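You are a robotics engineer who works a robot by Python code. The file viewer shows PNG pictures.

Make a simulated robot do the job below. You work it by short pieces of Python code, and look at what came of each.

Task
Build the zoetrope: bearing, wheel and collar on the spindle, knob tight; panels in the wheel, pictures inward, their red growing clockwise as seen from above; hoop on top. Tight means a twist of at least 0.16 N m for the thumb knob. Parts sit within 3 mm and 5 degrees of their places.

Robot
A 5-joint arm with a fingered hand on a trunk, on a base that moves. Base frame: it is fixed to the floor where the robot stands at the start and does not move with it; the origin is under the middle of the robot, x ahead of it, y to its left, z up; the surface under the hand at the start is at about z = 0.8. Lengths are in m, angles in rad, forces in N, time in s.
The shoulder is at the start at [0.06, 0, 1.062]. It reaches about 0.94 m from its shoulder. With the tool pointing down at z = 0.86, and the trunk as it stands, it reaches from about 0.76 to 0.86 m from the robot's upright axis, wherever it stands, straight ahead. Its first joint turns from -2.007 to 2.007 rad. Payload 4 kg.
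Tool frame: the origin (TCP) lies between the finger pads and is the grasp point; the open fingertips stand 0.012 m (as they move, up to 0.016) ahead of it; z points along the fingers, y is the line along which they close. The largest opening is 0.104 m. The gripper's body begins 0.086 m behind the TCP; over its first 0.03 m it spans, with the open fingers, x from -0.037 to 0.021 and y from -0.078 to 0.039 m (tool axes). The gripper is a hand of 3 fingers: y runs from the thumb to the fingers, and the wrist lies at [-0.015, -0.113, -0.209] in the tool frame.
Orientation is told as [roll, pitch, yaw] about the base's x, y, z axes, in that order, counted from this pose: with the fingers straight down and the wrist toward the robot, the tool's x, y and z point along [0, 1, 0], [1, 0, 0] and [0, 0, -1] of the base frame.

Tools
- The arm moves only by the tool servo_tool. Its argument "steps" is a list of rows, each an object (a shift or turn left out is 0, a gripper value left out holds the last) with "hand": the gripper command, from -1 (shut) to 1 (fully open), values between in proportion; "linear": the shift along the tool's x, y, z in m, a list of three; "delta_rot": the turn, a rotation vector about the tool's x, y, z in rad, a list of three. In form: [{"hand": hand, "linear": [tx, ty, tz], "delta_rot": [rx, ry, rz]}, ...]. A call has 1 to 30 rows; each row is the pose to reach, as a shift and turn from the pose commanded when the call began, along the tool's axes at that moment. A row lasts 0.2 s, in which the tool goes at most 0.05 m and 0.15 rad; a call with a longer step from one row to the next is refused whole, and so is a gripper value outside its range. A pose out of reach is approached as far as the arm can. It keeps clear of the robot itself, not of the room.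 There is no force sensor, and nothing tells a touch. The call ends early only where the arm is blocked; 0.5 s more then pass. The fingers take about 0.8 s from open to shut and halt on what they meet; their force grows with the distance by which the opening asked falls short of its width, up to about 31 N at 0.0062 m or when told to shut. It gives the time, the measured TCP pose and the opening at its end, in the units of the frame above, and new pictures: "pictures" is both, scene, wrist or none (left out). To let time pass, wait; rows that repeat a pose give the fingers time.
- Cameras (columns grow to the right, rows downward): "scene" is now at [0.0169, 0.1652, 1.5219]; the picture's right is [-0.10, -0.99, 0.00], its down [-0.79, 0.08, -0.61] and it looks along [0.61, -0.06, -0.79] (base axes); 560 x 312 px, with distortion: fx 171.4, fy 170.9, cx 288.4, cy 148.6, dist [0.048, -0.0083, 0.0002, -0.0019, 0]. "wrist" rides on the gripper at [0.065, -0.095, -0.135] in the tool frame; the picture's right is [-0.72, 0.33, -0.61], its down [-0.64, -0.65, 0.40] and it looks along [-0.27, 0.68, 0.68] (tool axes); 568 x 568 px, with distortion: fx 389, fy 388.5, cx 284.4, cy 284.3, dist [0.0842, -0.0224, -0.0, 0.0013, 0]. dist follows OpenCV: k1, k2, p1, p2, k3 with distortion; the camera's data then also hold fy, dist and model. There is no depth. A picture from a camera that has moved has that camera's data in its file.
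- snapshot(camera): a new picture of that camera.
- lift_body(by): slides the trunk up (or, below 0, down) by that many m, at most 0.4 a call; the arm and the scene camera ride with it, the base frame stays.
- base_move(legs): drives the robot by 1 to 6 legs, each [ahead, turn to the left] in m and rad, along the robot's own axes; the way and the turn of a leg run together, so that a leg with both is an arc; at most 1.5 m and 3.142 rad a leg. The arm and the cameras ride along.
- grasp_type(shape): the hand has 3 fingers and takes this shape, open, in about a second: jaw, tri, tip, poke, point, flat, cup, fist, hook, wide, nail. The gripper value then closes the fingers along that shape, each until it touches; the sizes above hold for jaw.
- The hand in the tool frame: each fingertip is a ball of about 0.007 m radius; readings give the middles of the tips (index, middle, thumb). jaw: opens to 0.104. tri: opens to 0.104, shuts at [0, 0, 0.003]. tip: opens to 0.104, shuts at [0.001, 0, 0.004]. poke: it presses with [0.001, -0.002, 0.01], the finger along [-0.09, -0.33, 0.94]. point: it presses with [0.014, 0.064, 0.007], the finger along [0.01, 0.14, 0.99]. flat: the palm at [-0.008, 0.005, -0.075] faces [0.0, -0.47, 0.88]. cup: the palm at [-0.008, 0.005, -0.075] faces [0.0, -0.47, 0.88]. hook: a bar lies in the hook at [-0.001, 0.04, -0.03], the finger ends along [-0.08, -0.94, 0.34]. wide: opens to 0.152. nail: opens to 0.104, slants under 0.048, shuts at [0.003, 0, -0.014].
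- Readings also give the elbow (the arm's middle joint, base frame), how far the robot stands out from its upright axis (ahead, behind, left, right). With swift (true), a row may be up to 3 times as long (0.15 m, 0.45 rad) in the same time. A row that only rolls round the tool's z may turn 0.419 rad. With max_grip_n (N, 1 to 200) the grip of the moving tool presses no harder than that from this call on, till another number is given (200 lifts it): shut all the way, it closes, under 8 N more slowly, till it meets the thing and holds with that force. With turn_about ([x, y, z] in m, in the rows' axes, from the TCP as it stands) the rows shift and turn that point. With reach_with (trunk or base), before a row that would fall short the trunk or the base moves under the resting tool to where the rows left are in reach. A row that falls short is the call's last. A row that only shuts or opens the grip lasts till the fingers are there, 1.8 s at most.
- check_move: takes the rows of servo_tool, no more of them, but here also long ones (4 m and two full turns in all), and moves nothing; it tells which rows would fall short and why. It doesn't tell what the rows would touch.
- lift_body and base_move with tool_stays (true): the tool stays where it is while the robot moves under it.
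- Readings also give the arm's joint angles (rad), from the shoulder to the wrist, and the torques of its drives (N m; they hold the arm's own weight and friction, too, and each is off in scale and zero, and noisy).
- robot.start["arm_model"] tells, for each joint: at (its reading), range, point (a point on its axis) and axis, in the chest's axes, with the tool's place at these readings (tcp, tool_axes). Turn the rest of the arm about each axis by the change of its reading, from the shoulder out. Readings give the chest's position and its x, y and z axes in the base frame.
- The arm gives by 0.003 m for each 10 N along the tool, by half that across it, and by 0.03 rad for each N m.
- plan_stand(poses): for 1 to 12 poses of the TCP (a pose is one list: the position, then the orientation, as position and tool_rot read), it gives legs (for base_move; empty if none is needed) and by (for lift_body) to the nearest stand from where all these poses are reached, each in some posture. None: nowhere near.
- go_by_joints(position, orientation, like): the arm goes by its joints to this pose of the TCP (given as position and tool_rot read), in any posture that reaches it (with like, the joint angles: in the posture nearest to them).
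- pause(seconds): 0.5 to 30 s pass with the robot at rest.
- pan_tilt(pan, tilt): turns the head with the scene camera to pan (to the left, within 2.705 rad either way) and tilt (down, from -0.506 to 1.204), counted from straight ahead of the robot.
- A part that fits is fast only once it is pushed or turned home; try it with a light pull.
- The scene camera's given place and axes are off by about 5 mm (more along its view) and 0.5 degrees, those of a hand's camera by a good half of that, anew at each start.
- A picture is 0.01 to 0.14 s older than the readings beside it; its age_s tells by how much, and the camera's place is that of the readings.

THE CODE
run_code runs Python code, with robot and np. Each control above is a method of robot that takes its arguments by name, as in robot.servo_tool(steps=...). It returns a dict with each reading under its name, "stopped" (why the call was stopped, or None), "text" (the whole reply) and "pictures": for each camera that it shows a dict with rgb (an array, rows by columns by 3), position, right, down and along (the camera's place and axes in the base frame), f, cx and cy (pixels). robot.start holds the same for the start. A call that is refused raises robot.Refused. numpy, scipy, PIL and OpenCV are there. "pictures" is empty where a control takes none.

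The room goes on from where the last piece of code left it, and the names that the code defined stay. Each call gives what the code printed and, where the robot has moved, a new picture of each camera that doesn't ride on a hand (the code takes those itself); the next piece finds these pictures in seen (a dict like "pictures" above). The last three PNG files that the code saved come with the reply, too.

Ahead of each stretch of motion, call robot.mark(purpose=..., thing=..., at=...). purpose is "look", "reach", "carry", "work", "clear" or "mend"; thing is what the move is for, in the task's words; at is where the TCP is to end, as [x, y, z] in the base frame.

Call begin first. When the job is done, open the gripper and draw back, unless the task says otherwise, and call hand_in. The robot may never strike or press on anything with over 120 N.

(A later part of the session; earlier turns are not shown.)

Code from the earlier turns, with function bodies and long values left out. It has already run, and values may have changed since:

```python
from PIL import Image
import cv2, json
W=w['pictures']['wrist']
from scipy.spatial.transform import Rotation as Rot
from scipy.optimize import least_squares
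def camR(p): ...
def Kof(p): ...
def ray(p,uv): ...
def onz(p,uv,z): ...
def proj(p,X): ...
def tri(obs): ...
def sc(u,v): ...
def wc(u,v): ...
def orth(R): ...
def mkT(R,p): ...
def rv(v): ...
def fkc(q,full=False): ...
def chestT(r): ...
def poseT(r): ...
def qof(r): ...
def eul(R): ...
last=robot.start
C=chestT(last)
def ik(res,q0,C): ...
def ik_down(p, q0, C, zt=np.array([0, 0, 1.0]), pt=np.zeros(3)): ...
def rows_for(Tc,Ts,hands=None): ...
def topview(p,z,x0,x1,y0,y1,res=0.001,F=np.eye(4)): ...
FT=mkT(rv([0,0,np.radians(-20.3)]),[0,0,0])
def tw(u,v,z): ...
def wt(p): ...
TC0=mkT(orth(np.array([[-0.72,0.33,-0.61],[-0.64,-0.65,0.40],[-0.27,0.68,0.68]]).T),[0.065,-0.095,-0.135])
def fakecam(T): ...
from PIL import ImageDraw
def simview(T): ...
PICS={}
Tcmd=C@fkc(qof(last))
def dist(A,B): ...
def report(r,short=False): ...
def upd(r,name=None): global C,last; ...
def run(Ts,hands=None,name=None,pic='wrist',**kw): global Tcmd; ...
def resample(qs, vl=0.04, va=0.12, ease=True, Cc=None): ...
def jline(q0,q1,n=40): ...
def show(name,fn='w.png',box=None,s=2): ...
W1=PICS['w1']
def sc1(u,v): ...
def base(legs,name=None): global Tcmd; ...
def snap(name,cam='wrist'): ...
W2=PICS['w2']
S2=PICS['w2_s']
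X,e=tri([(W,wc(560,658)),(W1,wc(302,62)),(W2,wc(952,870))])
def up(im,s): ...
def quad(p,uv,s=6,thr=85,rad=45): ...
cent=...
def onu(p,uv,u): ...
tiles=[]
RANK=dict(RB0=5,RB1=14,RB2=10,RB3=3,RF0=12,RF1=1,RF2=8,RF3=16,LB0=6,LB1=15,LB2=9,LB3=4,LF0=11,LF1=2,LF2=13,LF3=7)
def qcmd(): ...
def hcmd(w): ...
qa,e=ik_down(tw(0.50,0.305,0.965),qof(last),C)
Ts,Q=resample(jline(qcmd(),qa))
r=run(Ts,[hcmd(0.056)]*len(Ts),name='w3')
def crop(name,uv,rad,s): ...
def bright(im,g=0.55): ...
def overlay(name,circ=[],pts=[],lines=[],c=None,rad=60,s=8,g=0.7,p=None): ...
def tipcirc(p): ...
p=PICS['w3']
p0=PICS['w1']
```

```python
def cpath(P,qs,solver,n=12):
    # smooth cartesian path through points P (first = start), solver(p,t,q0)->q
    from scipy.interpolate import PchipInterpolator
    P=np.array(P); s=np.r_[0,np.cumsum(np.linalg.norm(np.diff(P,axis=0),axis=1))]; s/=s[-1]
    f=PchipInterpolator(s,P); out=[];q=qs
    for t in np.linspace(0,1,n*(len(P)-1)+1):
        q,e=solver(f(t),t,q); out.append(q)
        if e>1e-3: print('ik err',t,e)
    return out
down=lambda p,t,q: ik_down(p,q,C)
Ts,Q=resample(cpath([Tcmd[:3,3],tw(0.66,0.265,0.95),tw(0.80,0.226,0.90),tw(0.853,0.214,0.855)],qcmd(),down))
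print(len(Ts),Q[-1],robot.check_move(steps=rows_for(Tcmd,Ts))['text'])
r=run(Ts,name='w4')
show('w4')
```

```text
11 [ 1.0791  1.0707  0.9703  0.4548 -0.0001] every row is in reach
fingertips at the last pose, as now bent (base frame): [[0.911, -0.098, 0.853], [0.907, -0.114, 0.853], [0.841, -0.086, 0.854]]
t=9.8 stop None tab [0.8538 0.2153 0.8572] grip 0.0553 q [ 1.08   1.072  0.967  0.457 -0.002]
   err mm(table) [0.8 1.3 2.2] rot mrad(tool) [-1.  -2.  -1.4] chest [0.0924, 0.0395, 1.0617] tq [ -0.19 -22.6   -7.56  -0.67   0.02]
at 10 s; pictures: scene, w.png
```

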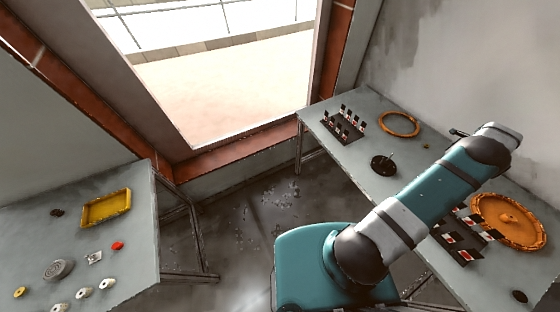

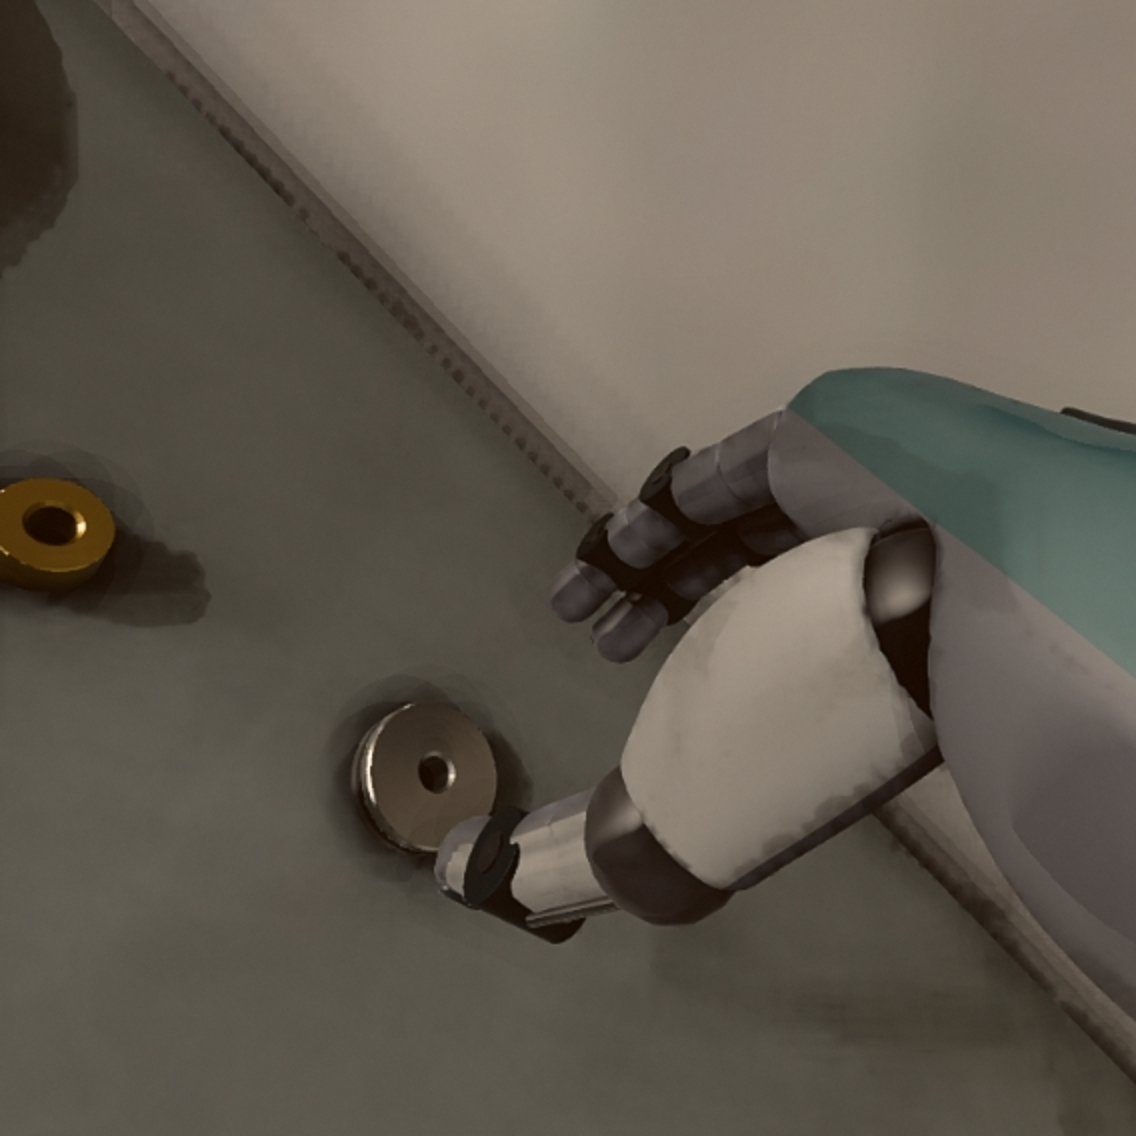

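```python
from scipy.ndimage import gaussian_filter, map_coordinates
PW=0.030
def pie_template(k,res=0.0001,half=0.018,R=0.0134):
    xs=np.arange(-half,half+1e-9,res); X,Y=np.meshgrid(xs,xs) # X right (viewer), Y up
    sq=(np.abs(X)<=PW/2)&(np.abs(Y)<=PW/2)
    a=np.mod(np.arctan2(X,Y),2*np.pi); r=np.hypot(X,Y)
    red=(r<R)&(a<k*np.pi/8+1e-9)
    line=(np.abs(r-R)<0.00017)
    for j in range(16):
        d=np.abs(X*np.cos(j*np.pi/8)-Y*np.sin(j*np.pi/8)); line|=(d<(0.00015 if j%4==0 else 0.00007))&(r<R)
    return np.stack([sq&~red&~line,red&~line],-1).astype(np.float32)
TPL={k:pie_template(k) for k in range(1,17)}
# panel frame: x = viewer's right, y = up, z = out of the picture; origin = picture centre on the front face
def planeXY(p,Tp,rays):
    o=np.linalg.inv(Tp)@np.r_[p['position'],1]; d=rays@Tp[:3,:3]; t=-o[2]/d[:,2]
    return o[:2]+d[:,:2]*t[:,None]
def dT(x): return mkT(rv(x[3:6]),x[:3])
def fit_pie(p,Tp,k,mask=None,prior=(0.01,0.2),verbose=False,blurs=(2.0,0.7)):
    for blur in blurs:
        cs=np.array([[-1,-1,0],[1,-1,0],[1,1,0],[-1,1,0.]])*0.0165
        uv=proj(p,cs@Tp[:3,:3].T+Tp[:3,3])
        u0,v0=np.floor(uv.min(0)).astype(int)-8;u1,v1=np.ceil(uv.max(0)).astype(int)+8
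        u0=max(u0,0);v0=max(v0,0);u1=min(u1,568);v1=min(v1,568)
        U,V=np.meshgrid(np.arange(u0,u1),np.arange(v0,v1)); sh=U.shape
        rays=ray(p,np.c_[U.ravel(),V.ravel()])
        img=p['rgb'][v0:v1,u0:u1].astype(float)
        if blur>1: img=gaussian_filter(img,(np.sqrt(blur**2-.49),)*2+(0,))
        XY=planeXY(p,Tp,rays)
        sel=(np.abs(XY[:,0])<0.0140)&(np.abs(XY[:,1])<0.0175)
        if blur>1: sel=(np.abs(XY[:,0])<0.0150)&(np.abs(XY[:,1])<0.019)
        if mask is not None: sel&=mask[v0:v1,u0:u1].ravel()
        I=img.reshape(-1,3)[sel]
        sub=[ray(p,np.c_[U.ravel()+a,V.ravel()+b]) for a in(-.25,.25) for b in(-.25,.25)]
        tp=gaussian_filter(TPL[k],(1.2,1.2,0))
        def model(x):
            T=Tp@dT(x); acc=0
            for rr in sub:
                xy=(planeXY(p,T,rr)+0.018)/0.0001
                acc=acc+np.stack([map_coordinates(tp[...,c],[xy[:,1],xy[:,0]],order=1,mode='nearest') for c in (0,1)],-1)
            m=gaussian_filter((acc/4).reshape(sh+(2,)),(blur*0.85,blur*0.85,0)).reshape(-1,2)[sel]
            return np.c_[m,np.ones(len(m))]
        sc_=np.array([1e-3]*3+[1e-2]*3)
        def res(y):
            x=y*sc_; A=model(x); c=np.linalg.lstsq(A,I,rcond=None)[0]
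            return np.r_[((A@c-I)/8).ravel(),x[:3]/prior[0],x[3:]/prior[1]]
        s=least_squares(res,np.zeros(6),diff_step=None,jac=lambda y:np.array([(res(y+0.05*e)-res(y-0.05*e))/0.1 for e in np.eye(6)]).T,loss='soft_l1',f_scale=2,max_nfev=15)
        Tp=Tp@dT(s.x*sc_)
    return Tp,np.sqrt(np.mean(s.fun[:-6]**2))*8
RP=FT[:3,:3]@np.array([[0,-1,0],[0,0,1],[-1,0,0.]]).T   # rack panel orientation
def pie_pts(p,Tp): return proj(p,(np.array([[0,0,0],[-1,-1,0],[1,-1,0],[1,1,0],[-1,1,0.]])*0.015)@Tp[:3,:3].T+Tp[:3,3])
views=[(k,)+v for k,v in cent.items()]+[('LB0','w3',176,181),('LB1','w3',94,62),('RB0','w3',758,1071)]
PO=[];tiles=[]
for k,nm,a,b in views:
    p=PICS[nm]; c=onu(p,wc(a,b),0.483 if k[1]=='F' else 0.603)
    Tp,e=fit_pie(p,mkT(RP,FT[:3,:3]@c),RANK[k])
    pts=pie_pts(p,Tp);PO.append((k,nm,pts))
    print(k,nm,wt(Tp[:3,3]),np.round(np.degrees(Rot.from_matrix(RP.T@Tp[:3,:3]).as_rotvec()),1),round(e,1))
    tiles.append(overlay(nm,lines=[pts[[1,2,3,4,1]]],pts=[pts[0]],c=pts[0],rad=32,s=5))
tiles.append(tiles[0]*0)
Image.fromarray(np.vstack([np.hstack(tiles[i:i+5]) for i in range(0,20,5)])).save('a.png')
Image.fromarray(np.vstack([np.hstack([bright(crop('w4',(213,388),45,6)),bright(crop('w4',(45,265),45,6))]),np.hstack([bright(crop('w3',(510,545),27,10)),bright(crop('w2',(474,436),27,10))])])).save('b.png')
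```

```text
RB0 w1 [0.6035 0.1193 0.8399] [ 0.   0.7 -0.2] 14.9
RB1 w1 [0.6036 0.0627 0.8402] [0.2 0.5 0. ] 9.9
RB2 w1 [0.6025 0.0067 0.8421] [ 0.4  0.7 -0.4] 12.2
RB3 w1 [ 0.6045 -0.0501  0.8406] [-0.   0.4  0.1] 15.8
RF0 w1 [0.482  0.1176 0.8397] [-0.   0.7  0. ] 10.8
RF1 w1 [0.4845 0.0608 0.8362] [-0.6  0.8 -0.4] 15.1
RF2 w1 [0.4836 0.0043 0.8391] [-0.   0.7 -0.4] 12.9
RF3 w1 [ 0.4844 -0.0524  0.8389] [-0.1  1.1 -0.8] 9.9
LB0 w2 [0.5892 0.5519 0.8464] [ 1.3  1.  -0.8] 17.2
LB1 w2 [0.5939 0.6111 0.8421] [ 0.3  0.6 -0.1] 12.6
LB2 w2 [0.5916 0.6661 0.8436] [ 0.4  1.4 -0.8] 14.3
LB3 w2 [0.5961 0.7282 0.8394] [-0.1  3.1 -1.8] 16.4
LF0 w2 [0.4758 0.5545 0.8399] [-0.2  0.3  0.4] 12.6
LF1 w2 [0.4723 0.6084 0.8435] [-0.1  1.4 -0.6] 15.2
LF2 w2 [0.4733 0.667  0.8414] [ 0.1  0.9 -0.4] 9.8
LF3 w2 [0.4725 0.7239 0.8418] [ 0.3  2.7 -2.7] 15.4
LB0 w3 [0.5964 0.5544 0.84  ] [-0.2  0.9 -0.4] 15.5
LB1 w3 [0.5963 0.6116 0.8395] [ 0.   0.9 -0. ] 11.9
RB0 w3 [0.6025 0.1162 0.8375] [-0.4  0.3  0.3] 13.7
at 10 s; pictures: a.png, b.png
```

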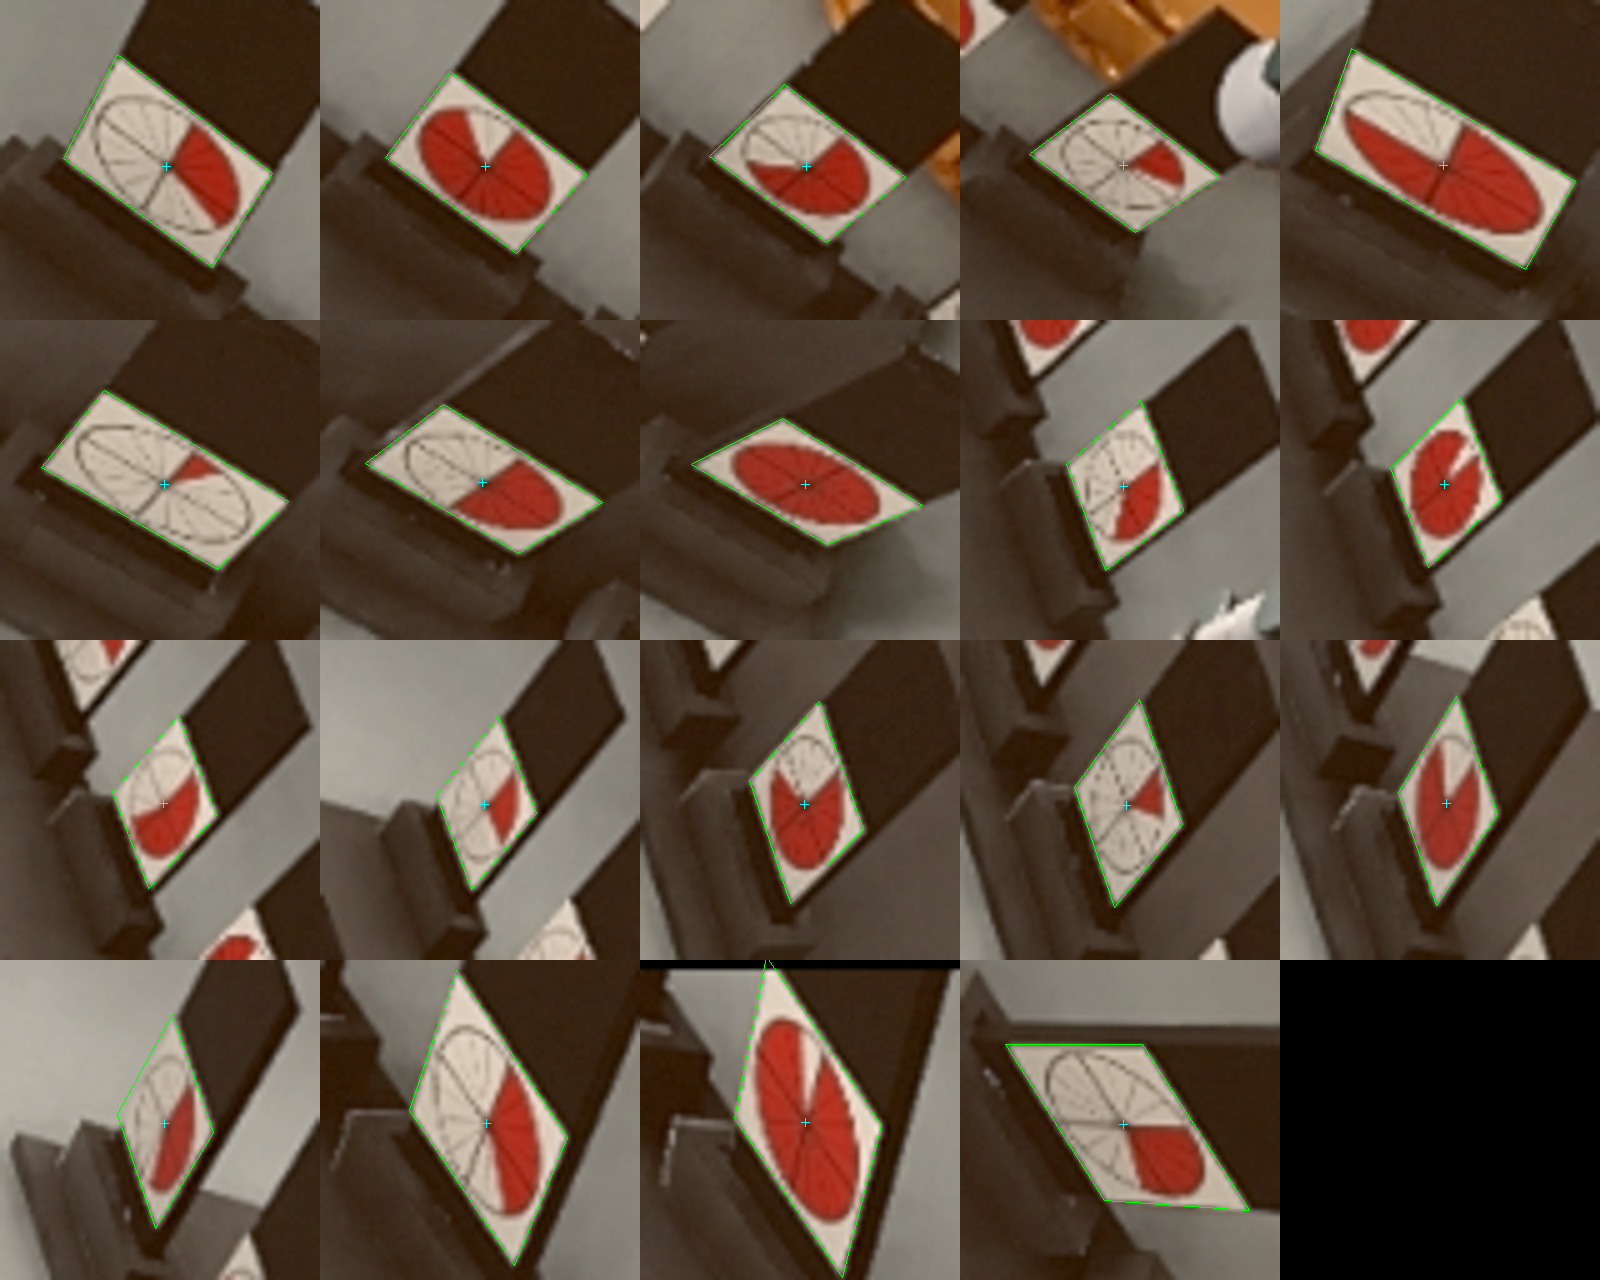

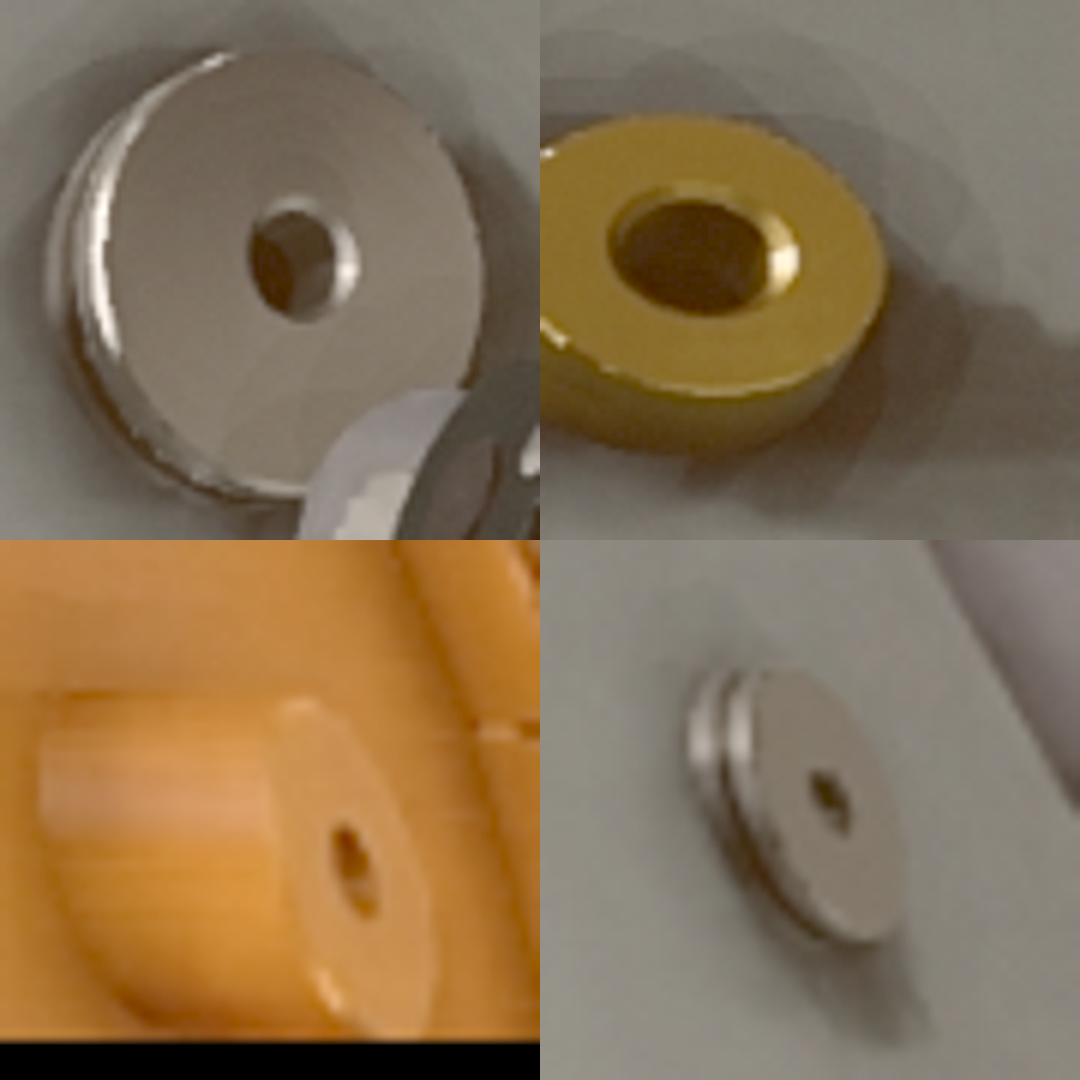

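```python
def cpx(c,rad,s,x,y): return np.array([int(c[0])-rad+(x+.5)/s-.5,int(c[1])-rad+(y+.5)/s-.5])
for n,p in PICS.items():
    if 'M' not in p: p['M']=mkT(camR(p),p['position'])
TCg=mkT(rv(np.array([-4.0,0.7,0.1])*1e-3)@TC0[:3,:3],[0.0650,-0.0947,-0.1351])
def withM(p,M):
    o=dict(p);o.update(position=M[:3,3],right=M[:3,0],down=M[:3,1],along=M[:3,2]);return o
LM={'bear':[('w0',cpx((280,329),25,10,263,252)),('w1',cpx((150,31),25,10,262,243)),('w2',cpx((474,436),27,10,293,262)),('w4',cpx((213,388),45,6,304,259))],
    'coll':[('w0',cpx((224,265),25,10,270,238)),('w4',cpx((45,265),45,6,164,249))],
    'hub':[('w1',np.array([210+655.5/7-.5,130+506.5/7-.5])),('w3',cpx((510,545),27,10,356,330))]}
TIPO=[('w3',0,cpx((300,305),35,8,168,224)),('w3',1,cpx((300,305),35,8,355,390)),('w1',0,cpx((312,275),35,8,190,228)),('w1',1,cpx((312,275),35,8,357,385))]
def panel_T(k,rk):
    uF,uB,vc,off,pit,yaw,z=rk
    s=1 if k[0]=='L' else -1
    F=FT@mkT(rv([0,0,yaw]),[0.55,vc,0])
    return mkT(F[:3,:3]@FT[:3,:3].T@RP,(F@[(uF if k[1]=='F' else uB)-0.55,s*(off+pit*int(k[2])),z,1])[:3])
SQ=np.array([[0,0,0],[-1,-1,0],[1,-1,0],[1,1,0],[-1,1,0.]])
def ba(extraLM={},verbose=True):
    L={**LM,**extraLM}
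    names=sorted({o[1] for o in PO}|{o[0] for v in L.values() for o in v})
    X0=[tri([(PICS[n],uv) for n,uv in v])[0] for v in L.values()]
    x0=np.r_[np.zeros(6),[0.48,0.60,0.335,0.22,0.057,0,0.84],0.015,np.ravel(X0),np.zeros(6*len(names))]
    nL=len(L)
    def res(x,out=False):
        E=dT(x[:6]); cams={n:withM(PICS[n],PICS[n]['M']@dT(x[14+3*nL+6*i:20+3*nL+6*i])@E) for i,n in enumerate(names)}
        r=[x[:3]/0.003,x[3:6]/0.005,(x[14+3*nL:].reshape(-1,6)/([3e-4]*3+[7e-4]*3)).ravel()];rep=[]
        for k,n,pts in PO:
            T=panel_T(k,x[6:13]); d=proj(cams[n],(SQ*x[13])@T[:3,:3].T+T[:3,3])-pts; r.append((d/np.array([.4,1,1,1,1])[:,None]).ravel()); rep.append((k,n,d[0]))
        for i,(k,v) in enumerate(L.items()):
            for n,uv in v:
                d=proj(cams[n],x[14+3*i:17+3*i])-uv; r.append(d/0.4); rep.append((k,n,d))
        for n,i,uv in TIPO:
            d=proj(withM(PICS[n],TCg@E),PICS[n]['tips'][i])-uv; r.append(d/2.5); rep.append(('tip',n,d))
        return rep if out else np.concatenate(r)
    s=least_squares(res,x0,x_scale=1e-3); x=s.x; sd=np.sqrt(np.diag(np.linalg.inv(s.jac.T@s.jac)))
    print('E',np.round(x[:6]*1e3,2),'sd',np.round(sd[:6]*1e3,2),'cost',s.cost);print('rack',x[6:14],sd[6:14])
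    pts={k:x[14+3*i:17+3*i] for i,k in enumerate(L)}
    for i,k in enumerate(L): print(k,wt(pts[k]),sd[14+3*i:17+3*i])
    if verbose: print(' '.join('%s/%s(%.1f,%.1f)'%(a,b,*c) for a,b,c in res(x,True)))
    return dT(x[:6]),x[6:13],pts
E,RK,PTS=ba()
def cam(n): 
    p=PICS[n]
    if 'M' not in p: p['M']=mkT(camR(p),p['position'])
    return withM(p,p['M']@E)
def toolT(n): cam(n); return PICS[n]['M']@np.linalg.inv(TCg)
```

```text
E [-0.94  2.12 -0.94 -2.56 -0.35 -3.44] sd [0.7  0.64 1.75 1.5  1.34 1.16] cost 9.558936686942355
rack [0.4743 0.5943 0.3336 0.2163 0.0561 0.0137 0.8411 0.0149] [0.0016 0.0017 0.0007 0.0006 0.0001 0.0014 0.0019 0.0001]
bear [0.8503 0.2142 0.8088] [0.0015 0.0013 0.002 ]
coll [0.8331 0.3161 0.8113] [0.0017 0.001  0.0024]
hub [ 0.7649 -0.0595  0.8292] [0.0016 0.002  0.0021]
RB0/w1(0.0,0.1) RB1/w1(0.1,0.0) RB2/w1(0.2,0.1) RB3/w1(0.1,0.1) RF0/w1(-0.1,-0.1) RF1/w1(-0.1,-0.1) RF2/w1(-0.0,-0.0) RF3/w1(0.0,-0.0) LB0/w2(0.0,0.1) LB1/w2(0.0,-0.1) LB2/w2(0.0,-0.1) LB3/w2(0.2,0.1) LF0/w2(-0.2,0.0) LF1/w2(-0.2,-0.0) LF2/w2(0.0,0.0) LF3/w2(0.1,0.3) LB0/w3(0.0,0.1) LB1/w3(-0.1,-0.2) RB0/w3(0.0,-0.1) bear/w0(0.1,-0.0) bear/w1(-0.1,0.0) bear/w2(-0.1,-0.0) bear/w4(0.0,0.0) coll/w0(-0.0,-0.2) coll/w4(0.0,0.1) hub/w1(-0.0,0.0) hub/w3(0.0,-0.0) tip/w3(-0.6,-0.9) tip/w3(0.7,-0.1) tip/w1(-0.7,1.1) tip/w1(0.3,0.5)
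at 10 s; pictures: none, as the robot has not moved
```

```python
def circ3(c,r,R=np.eye(3),n=72):
    a=np.linspace(0,2*np.pi,n); return np.array(c)+np.c_[r*np.cos(a),r*np.sin(a),0*a]@R.T
def ovc(n,cs,c3,rad=40,s=6,g=0.6):
    p=cam(n); return overlay(n,lines=[proj(p,circ3(*c)) for c in cs],c=proj(p,c3),rad=rad,s=s,g=g)
Z=np.array([0,0,1.])
b=PTS['bear'];co=PTS['coll'];hb=PTS['hub']
cs=[(b,0.018),(b-0.009*Z,0.018),(b,0.0052)]
cs2=[(co,0.011),(co-0.011*Z,0.011),(co,0.0052)]
cs3=[(hb,0.015),(hb-0.022*Z,0.015),(hb,0.0045)]
Image.fromarray(np.vstack([np.hstack([ovc('w4',cs,b,45,6),ovc('w2',cs,b,27,10),ovc('w1',cs,b,27,10)]),np.hstack([ovc('w0',cs2,co,18,15),ovc('w1',cs3,hb,27,10),ovc('w3',cs3,hb,27,10)])])).save('a.png')
p=cam('w3')
bolts=[cpx((190,345),75,8,*a) for a in [(543,265),(15,550),(868,761),(388,1133)]]
for z in (0.808,0.812): 
    B=np.array([wt(onz(p,a,z)) for a in bolts]); print(z,B.mean(0),np.linalg.norm(B-B.mean(0),axis=1))
tip=cpx((190,345),75,8,1008,310);sh=cpx((190,345),75,8,922,360);ped=cpx((190,345),75,8,626,561)
for z in (0.88,0.885,0.89,0.895): print('tip',wt(onz(p,tip,z)))
for z in (0.87,0.875,0.88): print('sh',wt(onz(p,sh,z)))
for z in (0.83,0.835,0.84): print('ped',wt(onz(p,ped,z)))
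print(wt(onz(cam('w2'),wc(564,778),0.81)),wt(onz(p,bolts[1],0.81)),wt(tri([(cam('w2'),wc(564,778)),(p,bolts[1])])[0]))
```

```text
0.808 [0.5475 0.333  0.808 ] [0.0454 0.0449 0.0453 0.0456]
0.812 [0.5454 0.333  0.812 ] [0.0448 0.0443 0.0447 0.0449]
tip [0.5703 0.3336 0.88  ]
tip [0.5661 0.3335 0.885 ]
tip [0.562  0.3334 0.89  ]
tip [0.5578 0.3333 0.895 ]
sh [0.5668 0.334  0.87  ]
sh [0.5629 0.3339 0.875 ]
sh [0.559  0.3338 0.88  ]
ped [0.5545 0.3334 0.83  ]
ped [0.5514 0.3333 0.835 ]
ped [0.5483 0.3332 0.84  ]
[0.5149 0.3656 0.81  ] [0.5147 0.3643 0.81  ] [0.5151 0.365  0.8094]
at 10 s; pictures: a.png
```

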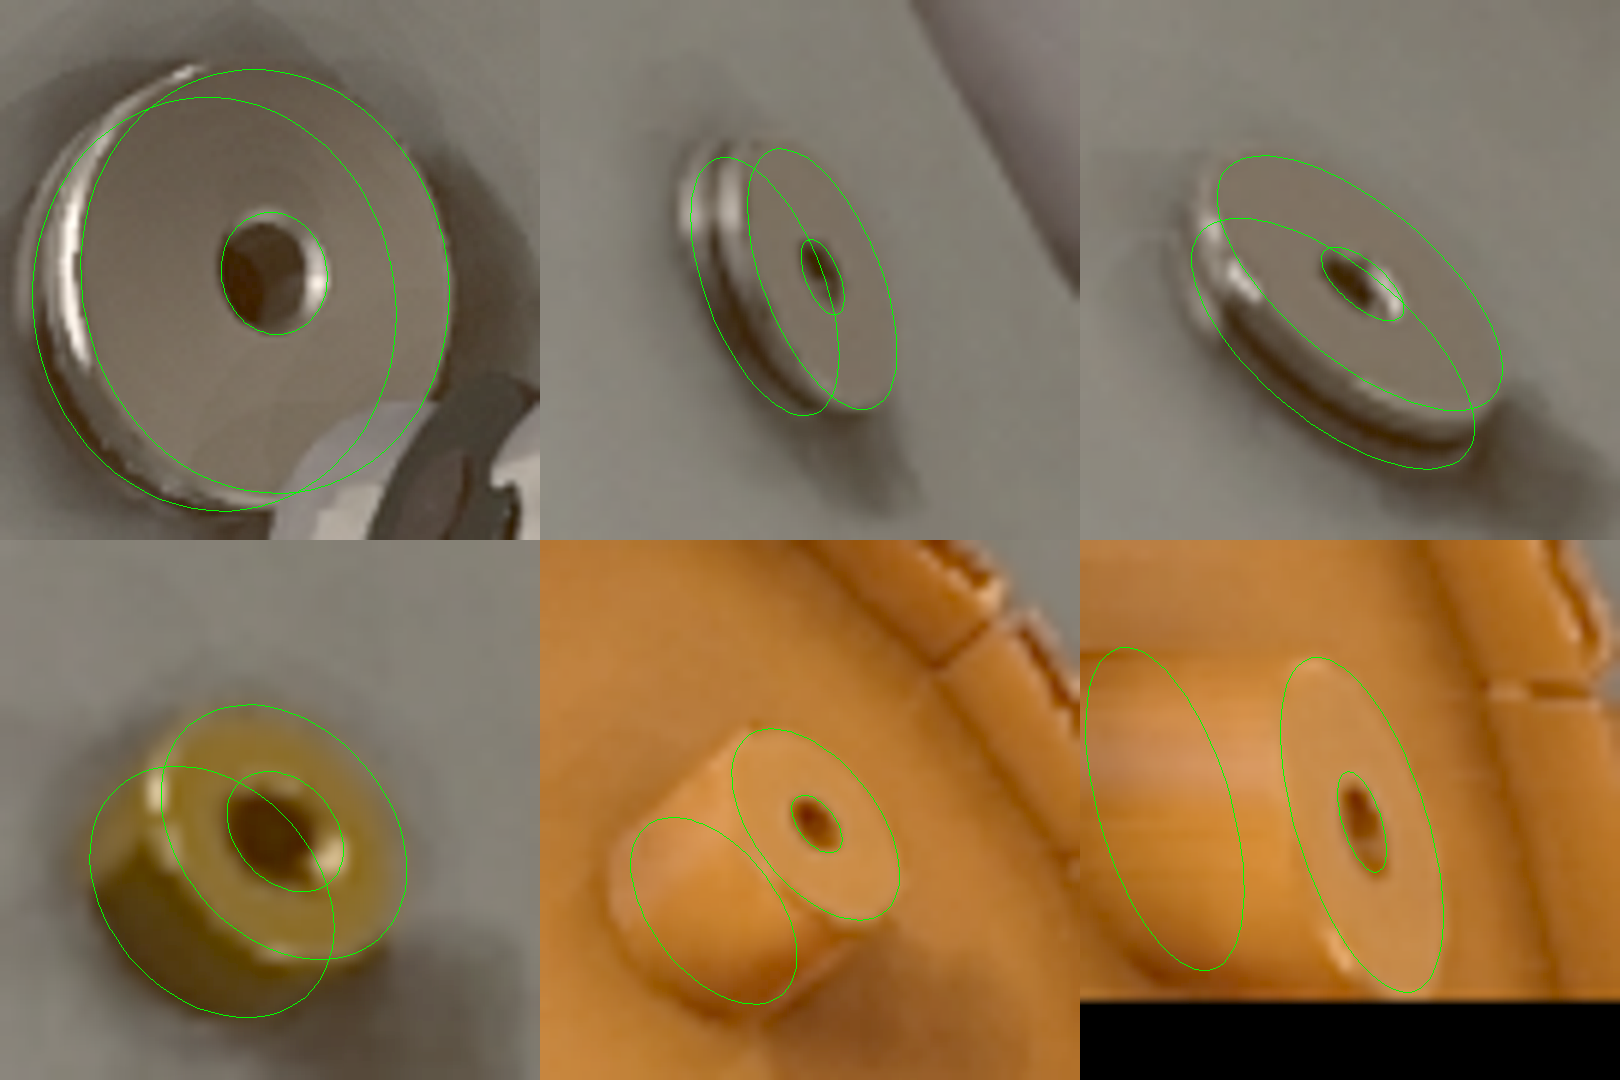

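```python
def measT(n=None):
    # best estimate of the present tool pose: camera data (if fresh) with the readings
    A=poseT(last); 
    if n is None: n='_tmp'; snap(n)
    B=toolT(n); D=np.linalg.inv(B)@A
    return B@mkT(rv(0.2*Rot.from_matrix(D[:3,:3]).as_rotvec()),0.2*D[:3,3])
def offs(n=None): return measT(n)[:3,3]-Tcmd[:3,3]
def dseq(Ps,pt=np.zeros(3),zt=np.array([0,0,1.])):
    q=qcmd();Ts=[]
    for p in Ps:
        q,e=ik_down(np.array(p),q,C,zt,pt); Ts.append(C@fkc(q))
        if e>5e-4: print('IK!',e)
    return Ts
o=offs('w4');print(o)
pt=np.array([-0.0024,0.0005,0])
g=np.r_[PTS['bear'][:2],0.8105]-o
robot.mark(purpose='reach',thing='bearing',at=list(map(float,g)))
Ts=dseq([g+Z*h for h in (0.03,0.014,0.004,0)],pt)
r=run(Ts+[Ts[-1]],[hcmd(0.052)]*4+[-1],name='w5',max_grip_n=12)
print(r['fingertips']);show('w5',box=(130,230,400,500),s=4)
```

```text
[0.0011 0.0001 0.0009]
t=12.5 stop None tab [0.8499 0.2175 0.8111] grip 0.0306 q [1.075 1.127 0.991 0.372 0.002]
   err mm(table) [1.4 1.5 1.5] rot mrad(tool) [-3.   2.  -0.1] chest [0.0923, 0.0395, 1.0616] tq [ -0.44 -21.28  -6.7   -0.3    0.03]
[[0.0062, 0.02, 0.0039], [-0.0118, 0.022, 0.0033], [0.0002, -0.025, 0.0032]]
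at 12 s; pictures: scene, w.png
```

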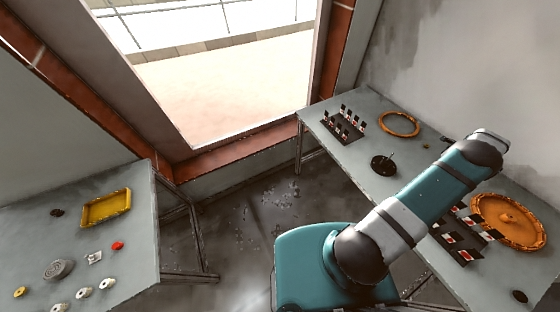

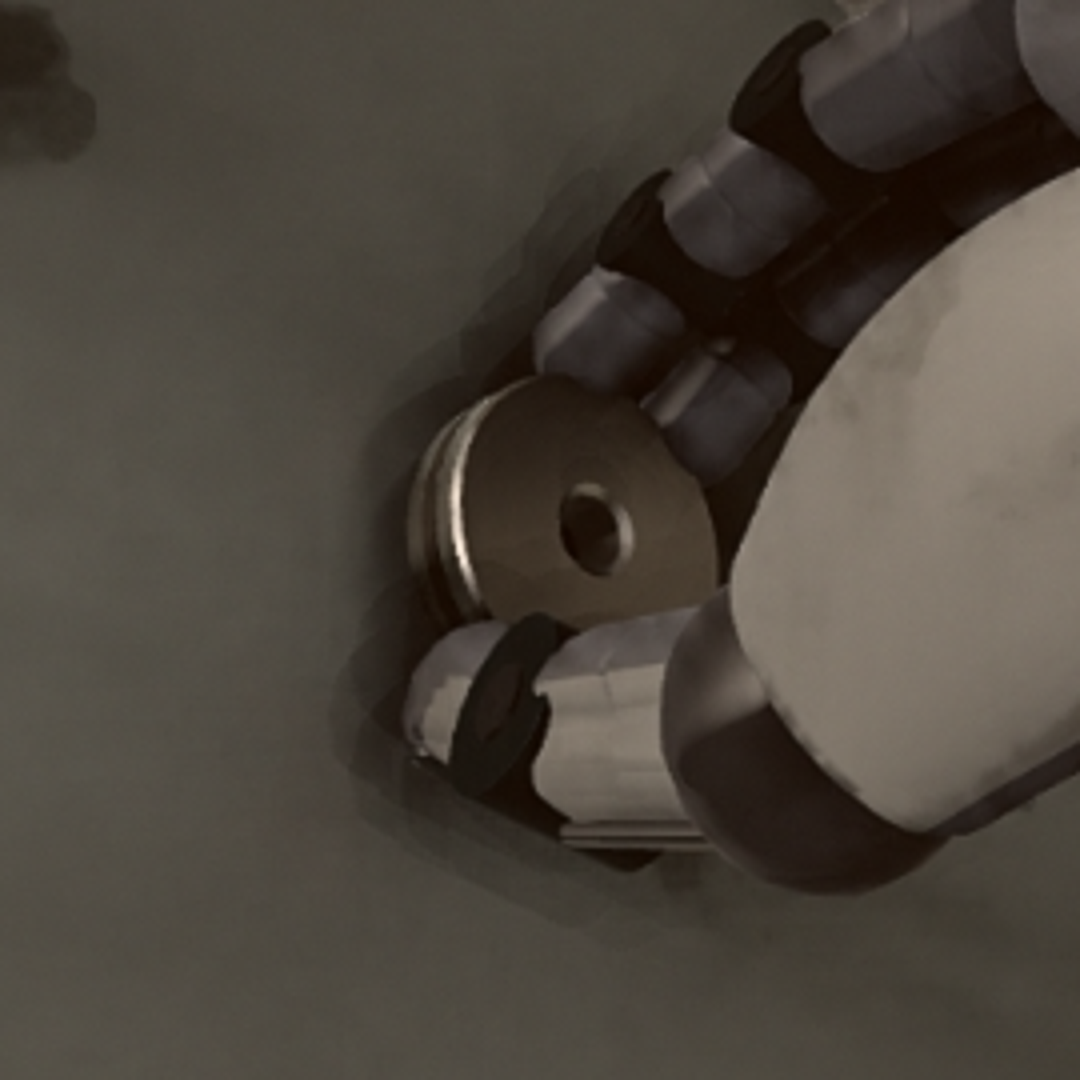

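```python
p0=Tcmd[:3,3].copy()
robot.mark(purpose='carry',thing='bearing',at=list(map(float,tw(0.5475,0.333,0.853))))
qs=cpath([p0,p0+0.03*Z,tw(0.78,0.245,0.91),tw(0.64,0.295,0.948),tw(0.558,0.32,0.945)],qcmd(),down)
Ts,Q=resample(qs)
r=run(dseq([p0+0.006*Z])+Ts,name='w6')
print(r['fingertips']);show('w6',box=(80,200,380,500),s=4)
```

```text
t=15.6 stop None tab [0.5595 0.3213 0.9451] grip 0.0293 q [ 0.808  0.236  2.135  0.124 -0.005]
   err mm(table) [1.5 1.3 0.1] rot mrad(tool) [-0.  -4.  -1.8] chest [0.0924, 0.0396, 1.0616] tq [ -0.72 -11.37  -6.59  -0.64   0.13]
[[0.0062, 0.02, 0.0039], [-0.0118, 0.022, 0.0033], [0.0002, -0.025, 0.0032]]
at 16 s; pictures: scene, w.png
```

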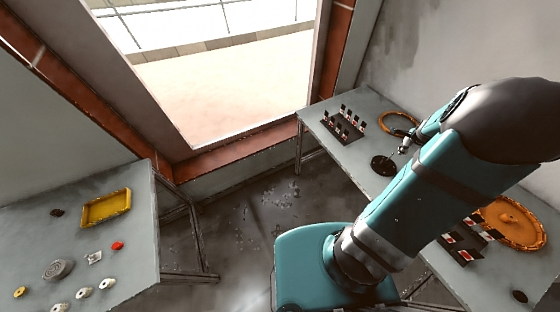

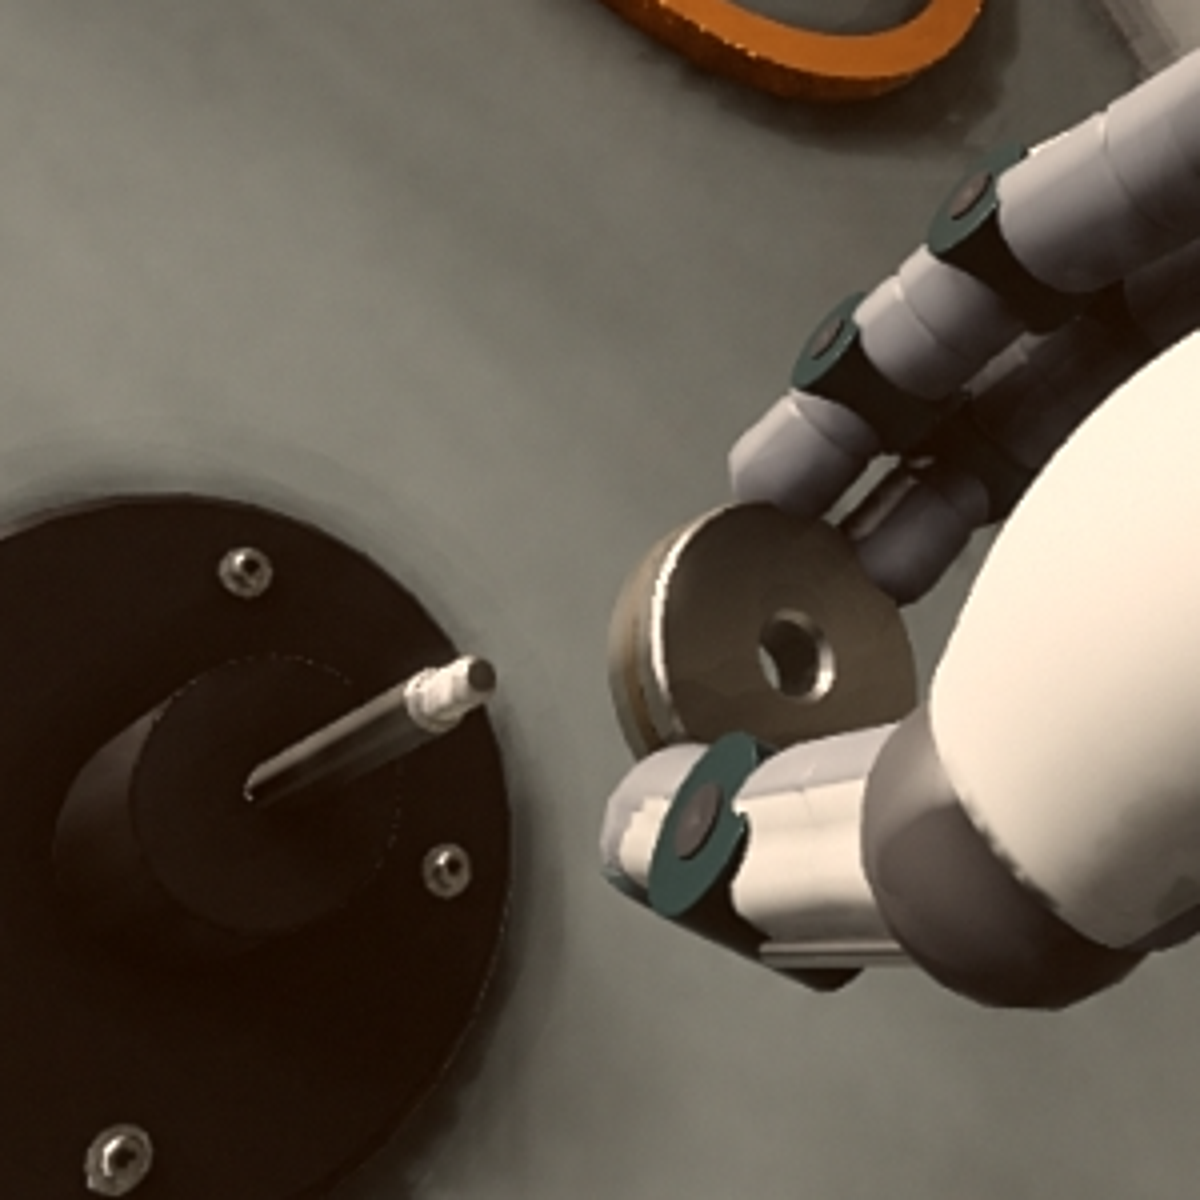

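```python
def sample(p,uv):
    im=p['rgb'].astype(np.float32) if 'f32' not in p else p['f32']
    return np.stack([map_coordinates(im[...,c],[uv[...,1],uv[...,0]],order=3,mode='nearest') for c in range(3)],-1)
def edge_find(p,uv,nrm,rng=2.5,sign=0,thr=4):
    ts=np.arange(-rng-.5,rng+.51,0.125); tg=np.c_[-nrm[:,1],nrm[:,0]]
    prof=sum(sample(p,uv[:,None]+ts[None,:,None]*nrm[:,None]+a*tg[:,None]) for a in(-0.7,0,0.7))/3
    d=prof[:,8:]-prof[:,:-8]; tt=ts[4:-4]
    g=np.linalg.norm(d,axis=2)/np.sqrt(3)
    sg=np.broadcast_to(np.array(sign).reshape(-1,1),g.shape)
    g=np.where((sg==0)|(np.sign(d.sum(2))==sg),g,0)
    i=np.argmax(g*(1-0.25*(tt/rng)**2),1); gm=g[np.arange(len(i)),i]
    ok=(gm>thr)&(i>0)&(i<len(tt)-1)&(uv>2).all(1)&(uv<565).all(1)
    return uv+tt[i][:,None]*nrm,ok,gm
def edge_fit(views,model,x0,sig,rngs=(3,2,1.5),thr=4,verbose=True):
    # views: list of cams; model(x,iv)->(points, tangents, sign)
    x=np.array(x0,float);x0=x.copy();sig=np.array(sig,float)
    for rng in rngs:
        ob=[]
        for iv,p in enumerate(views):
            P,Tg,sg=model(x,iv); uv=proj(p,P); t=proj(p,P+1e-4*Tg)-uv; t/=np.linalg.norm(t,axis=1)[:,None]; n=np.c_[t[:,1],-t[:,0]]
            e,ok,gm=edge_find(p,uv,n,rng,sg,thr)
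            if 'mask' in p: ok&=p['mask'][np.clip(uv[:,1].round().astype(int),0,567),np.clip(uv[:,0].round().astype(int),0,567)]
            ob.append((e,n,ok))
        def res(y):
            xx=x0+y*sig
            return np.r_[np.concatenate([(((proj(p,model(xx,iv)[0])-e)*n).sum(1))[ok]/0.4 for iv,(p,(e,n,ok)) in enumerate(zip(views,ob))]),y]
        s=least_squares(res,(x-x0)/sig,loss='cauchy',f_scale=1.5,diff_step=None); x=x0+s.x*sig
    f=s.fun[:-len(x)]*0.4
    sd=np.sqrt(np.diag(np.linalg.inv(s.jac.T@s.jac)))*sig
    if verbose: print('edgefit n',len(f),'med',np.round(np.median(np.abs(f)),2),'inl',np.round((np.abs(f)<0.7).mean(),2),'sd',np.round(sd*1e3,2))
    return x,ob
def arc(c,r,a0,a1,R=np.eye(3),n=40,sign=0):
    a=np.radians(np.linspace(a0,a1,n)); return np.array(c)+np.c_[r*np.cos(a),r*np.sin(a),0*a]@R.T,np.c_[-np.sin(a),np.cos(a),0*a]@R.T,np.full(n,sign)
def seg(a,b,n=12,sign=0,m=0.08):
    a=np.array(a);b=np.array(b);t=np.linspace(m,1-m,n)[:,None]; return a+(b-a)*t,np.tile((b-a)/np.linalg.norm(b-a),(n,1)),np.full(n,sign)
def cat(*L): return tuple(np.concatenate([l[i] for l in L]) for i in range(3))
def ovfit(n,model,x,ob,iv=0,rad=45,s=8,c=None,g=0.6):
    p=cam(n);P=model(x,iv)[0];uv=proj(p,P); e,_,ok=ob[iv]
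    c=uv.mean(0) if c is None else c
    return overlay(n,circ=[(a,0.15) for a in uv],pts=list(e[ok]),c=c,rad=rad,s=s,g=g)
Image.fromarray(np.hstack([bright(crop('w6',(192,372),20,15)),bright(crop('w6',(141,343),10,30)),bright(crop('w6',(191,417),10,30))])).save('b.png')
# bearing on the table (w4): radii;  angles are base-frame
def m4(x,iv): 
    c=np.r_[x[:2],PTS['bear'][2]]
    return cat(arc(c,x[2],-110,60,n=50),arc(c,x[3],0,360,n=40))
x4,ob4=edge_fit([cam('w4')],m4,np.r_[PTS['bear'][:2],0.018,0.0052],[.002]*4,rngs=(1.5,1));print(x4,PTS['bear'])
T5=toolT('w5');T6=toolT('w6')
X5=onz(cam('w5'),(130+597.5/4-.5,230+529.5/4-.5),PTS['bear'][2]);b5=(np.linalg.inv(T5)@np.r_[X5,1])[:3];print('in tool w5',b5)
def m6(x,iv):
    T=T6@dT(np.r_[x[:5],0]); R=T[:3,:3];c=T[:3,3]
    return cat(arc(c,x4[2],-30,200,R,n=70),arc(c,x4[3],0,360,R,n=40))
x6,ob6=edge_fit([cam('w6')],m6,np.r_[b5,0,0],[.002,.002,.001,.05,.05],rngs=(2,1.5,1));print(x6)
Image.fromarray(np.hstack([ovfit('w4',m4,x4,ob4),ovfit('w6',m6,x6,ob6)])).save('a.png')
```

```text
edgefit n 74 med 0.09 inl 0.99 sd [0.05 0.04 0.05 0.04]
[ 0.8718 -0.0938  0.0185  0.0053] [ 0.8718 -0.0941  0.8088]
in tool w5 [-0.0042  0.0003  0.0023]
edgefit n 93 med 0.11 inl 0.96 sd [0.19 0.32 0.42 6.96 5.69]
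[-0.0043 -0.0006  0.0021  0.0245  0.0138]
at 16 s; pictures: b.png, a.png
```

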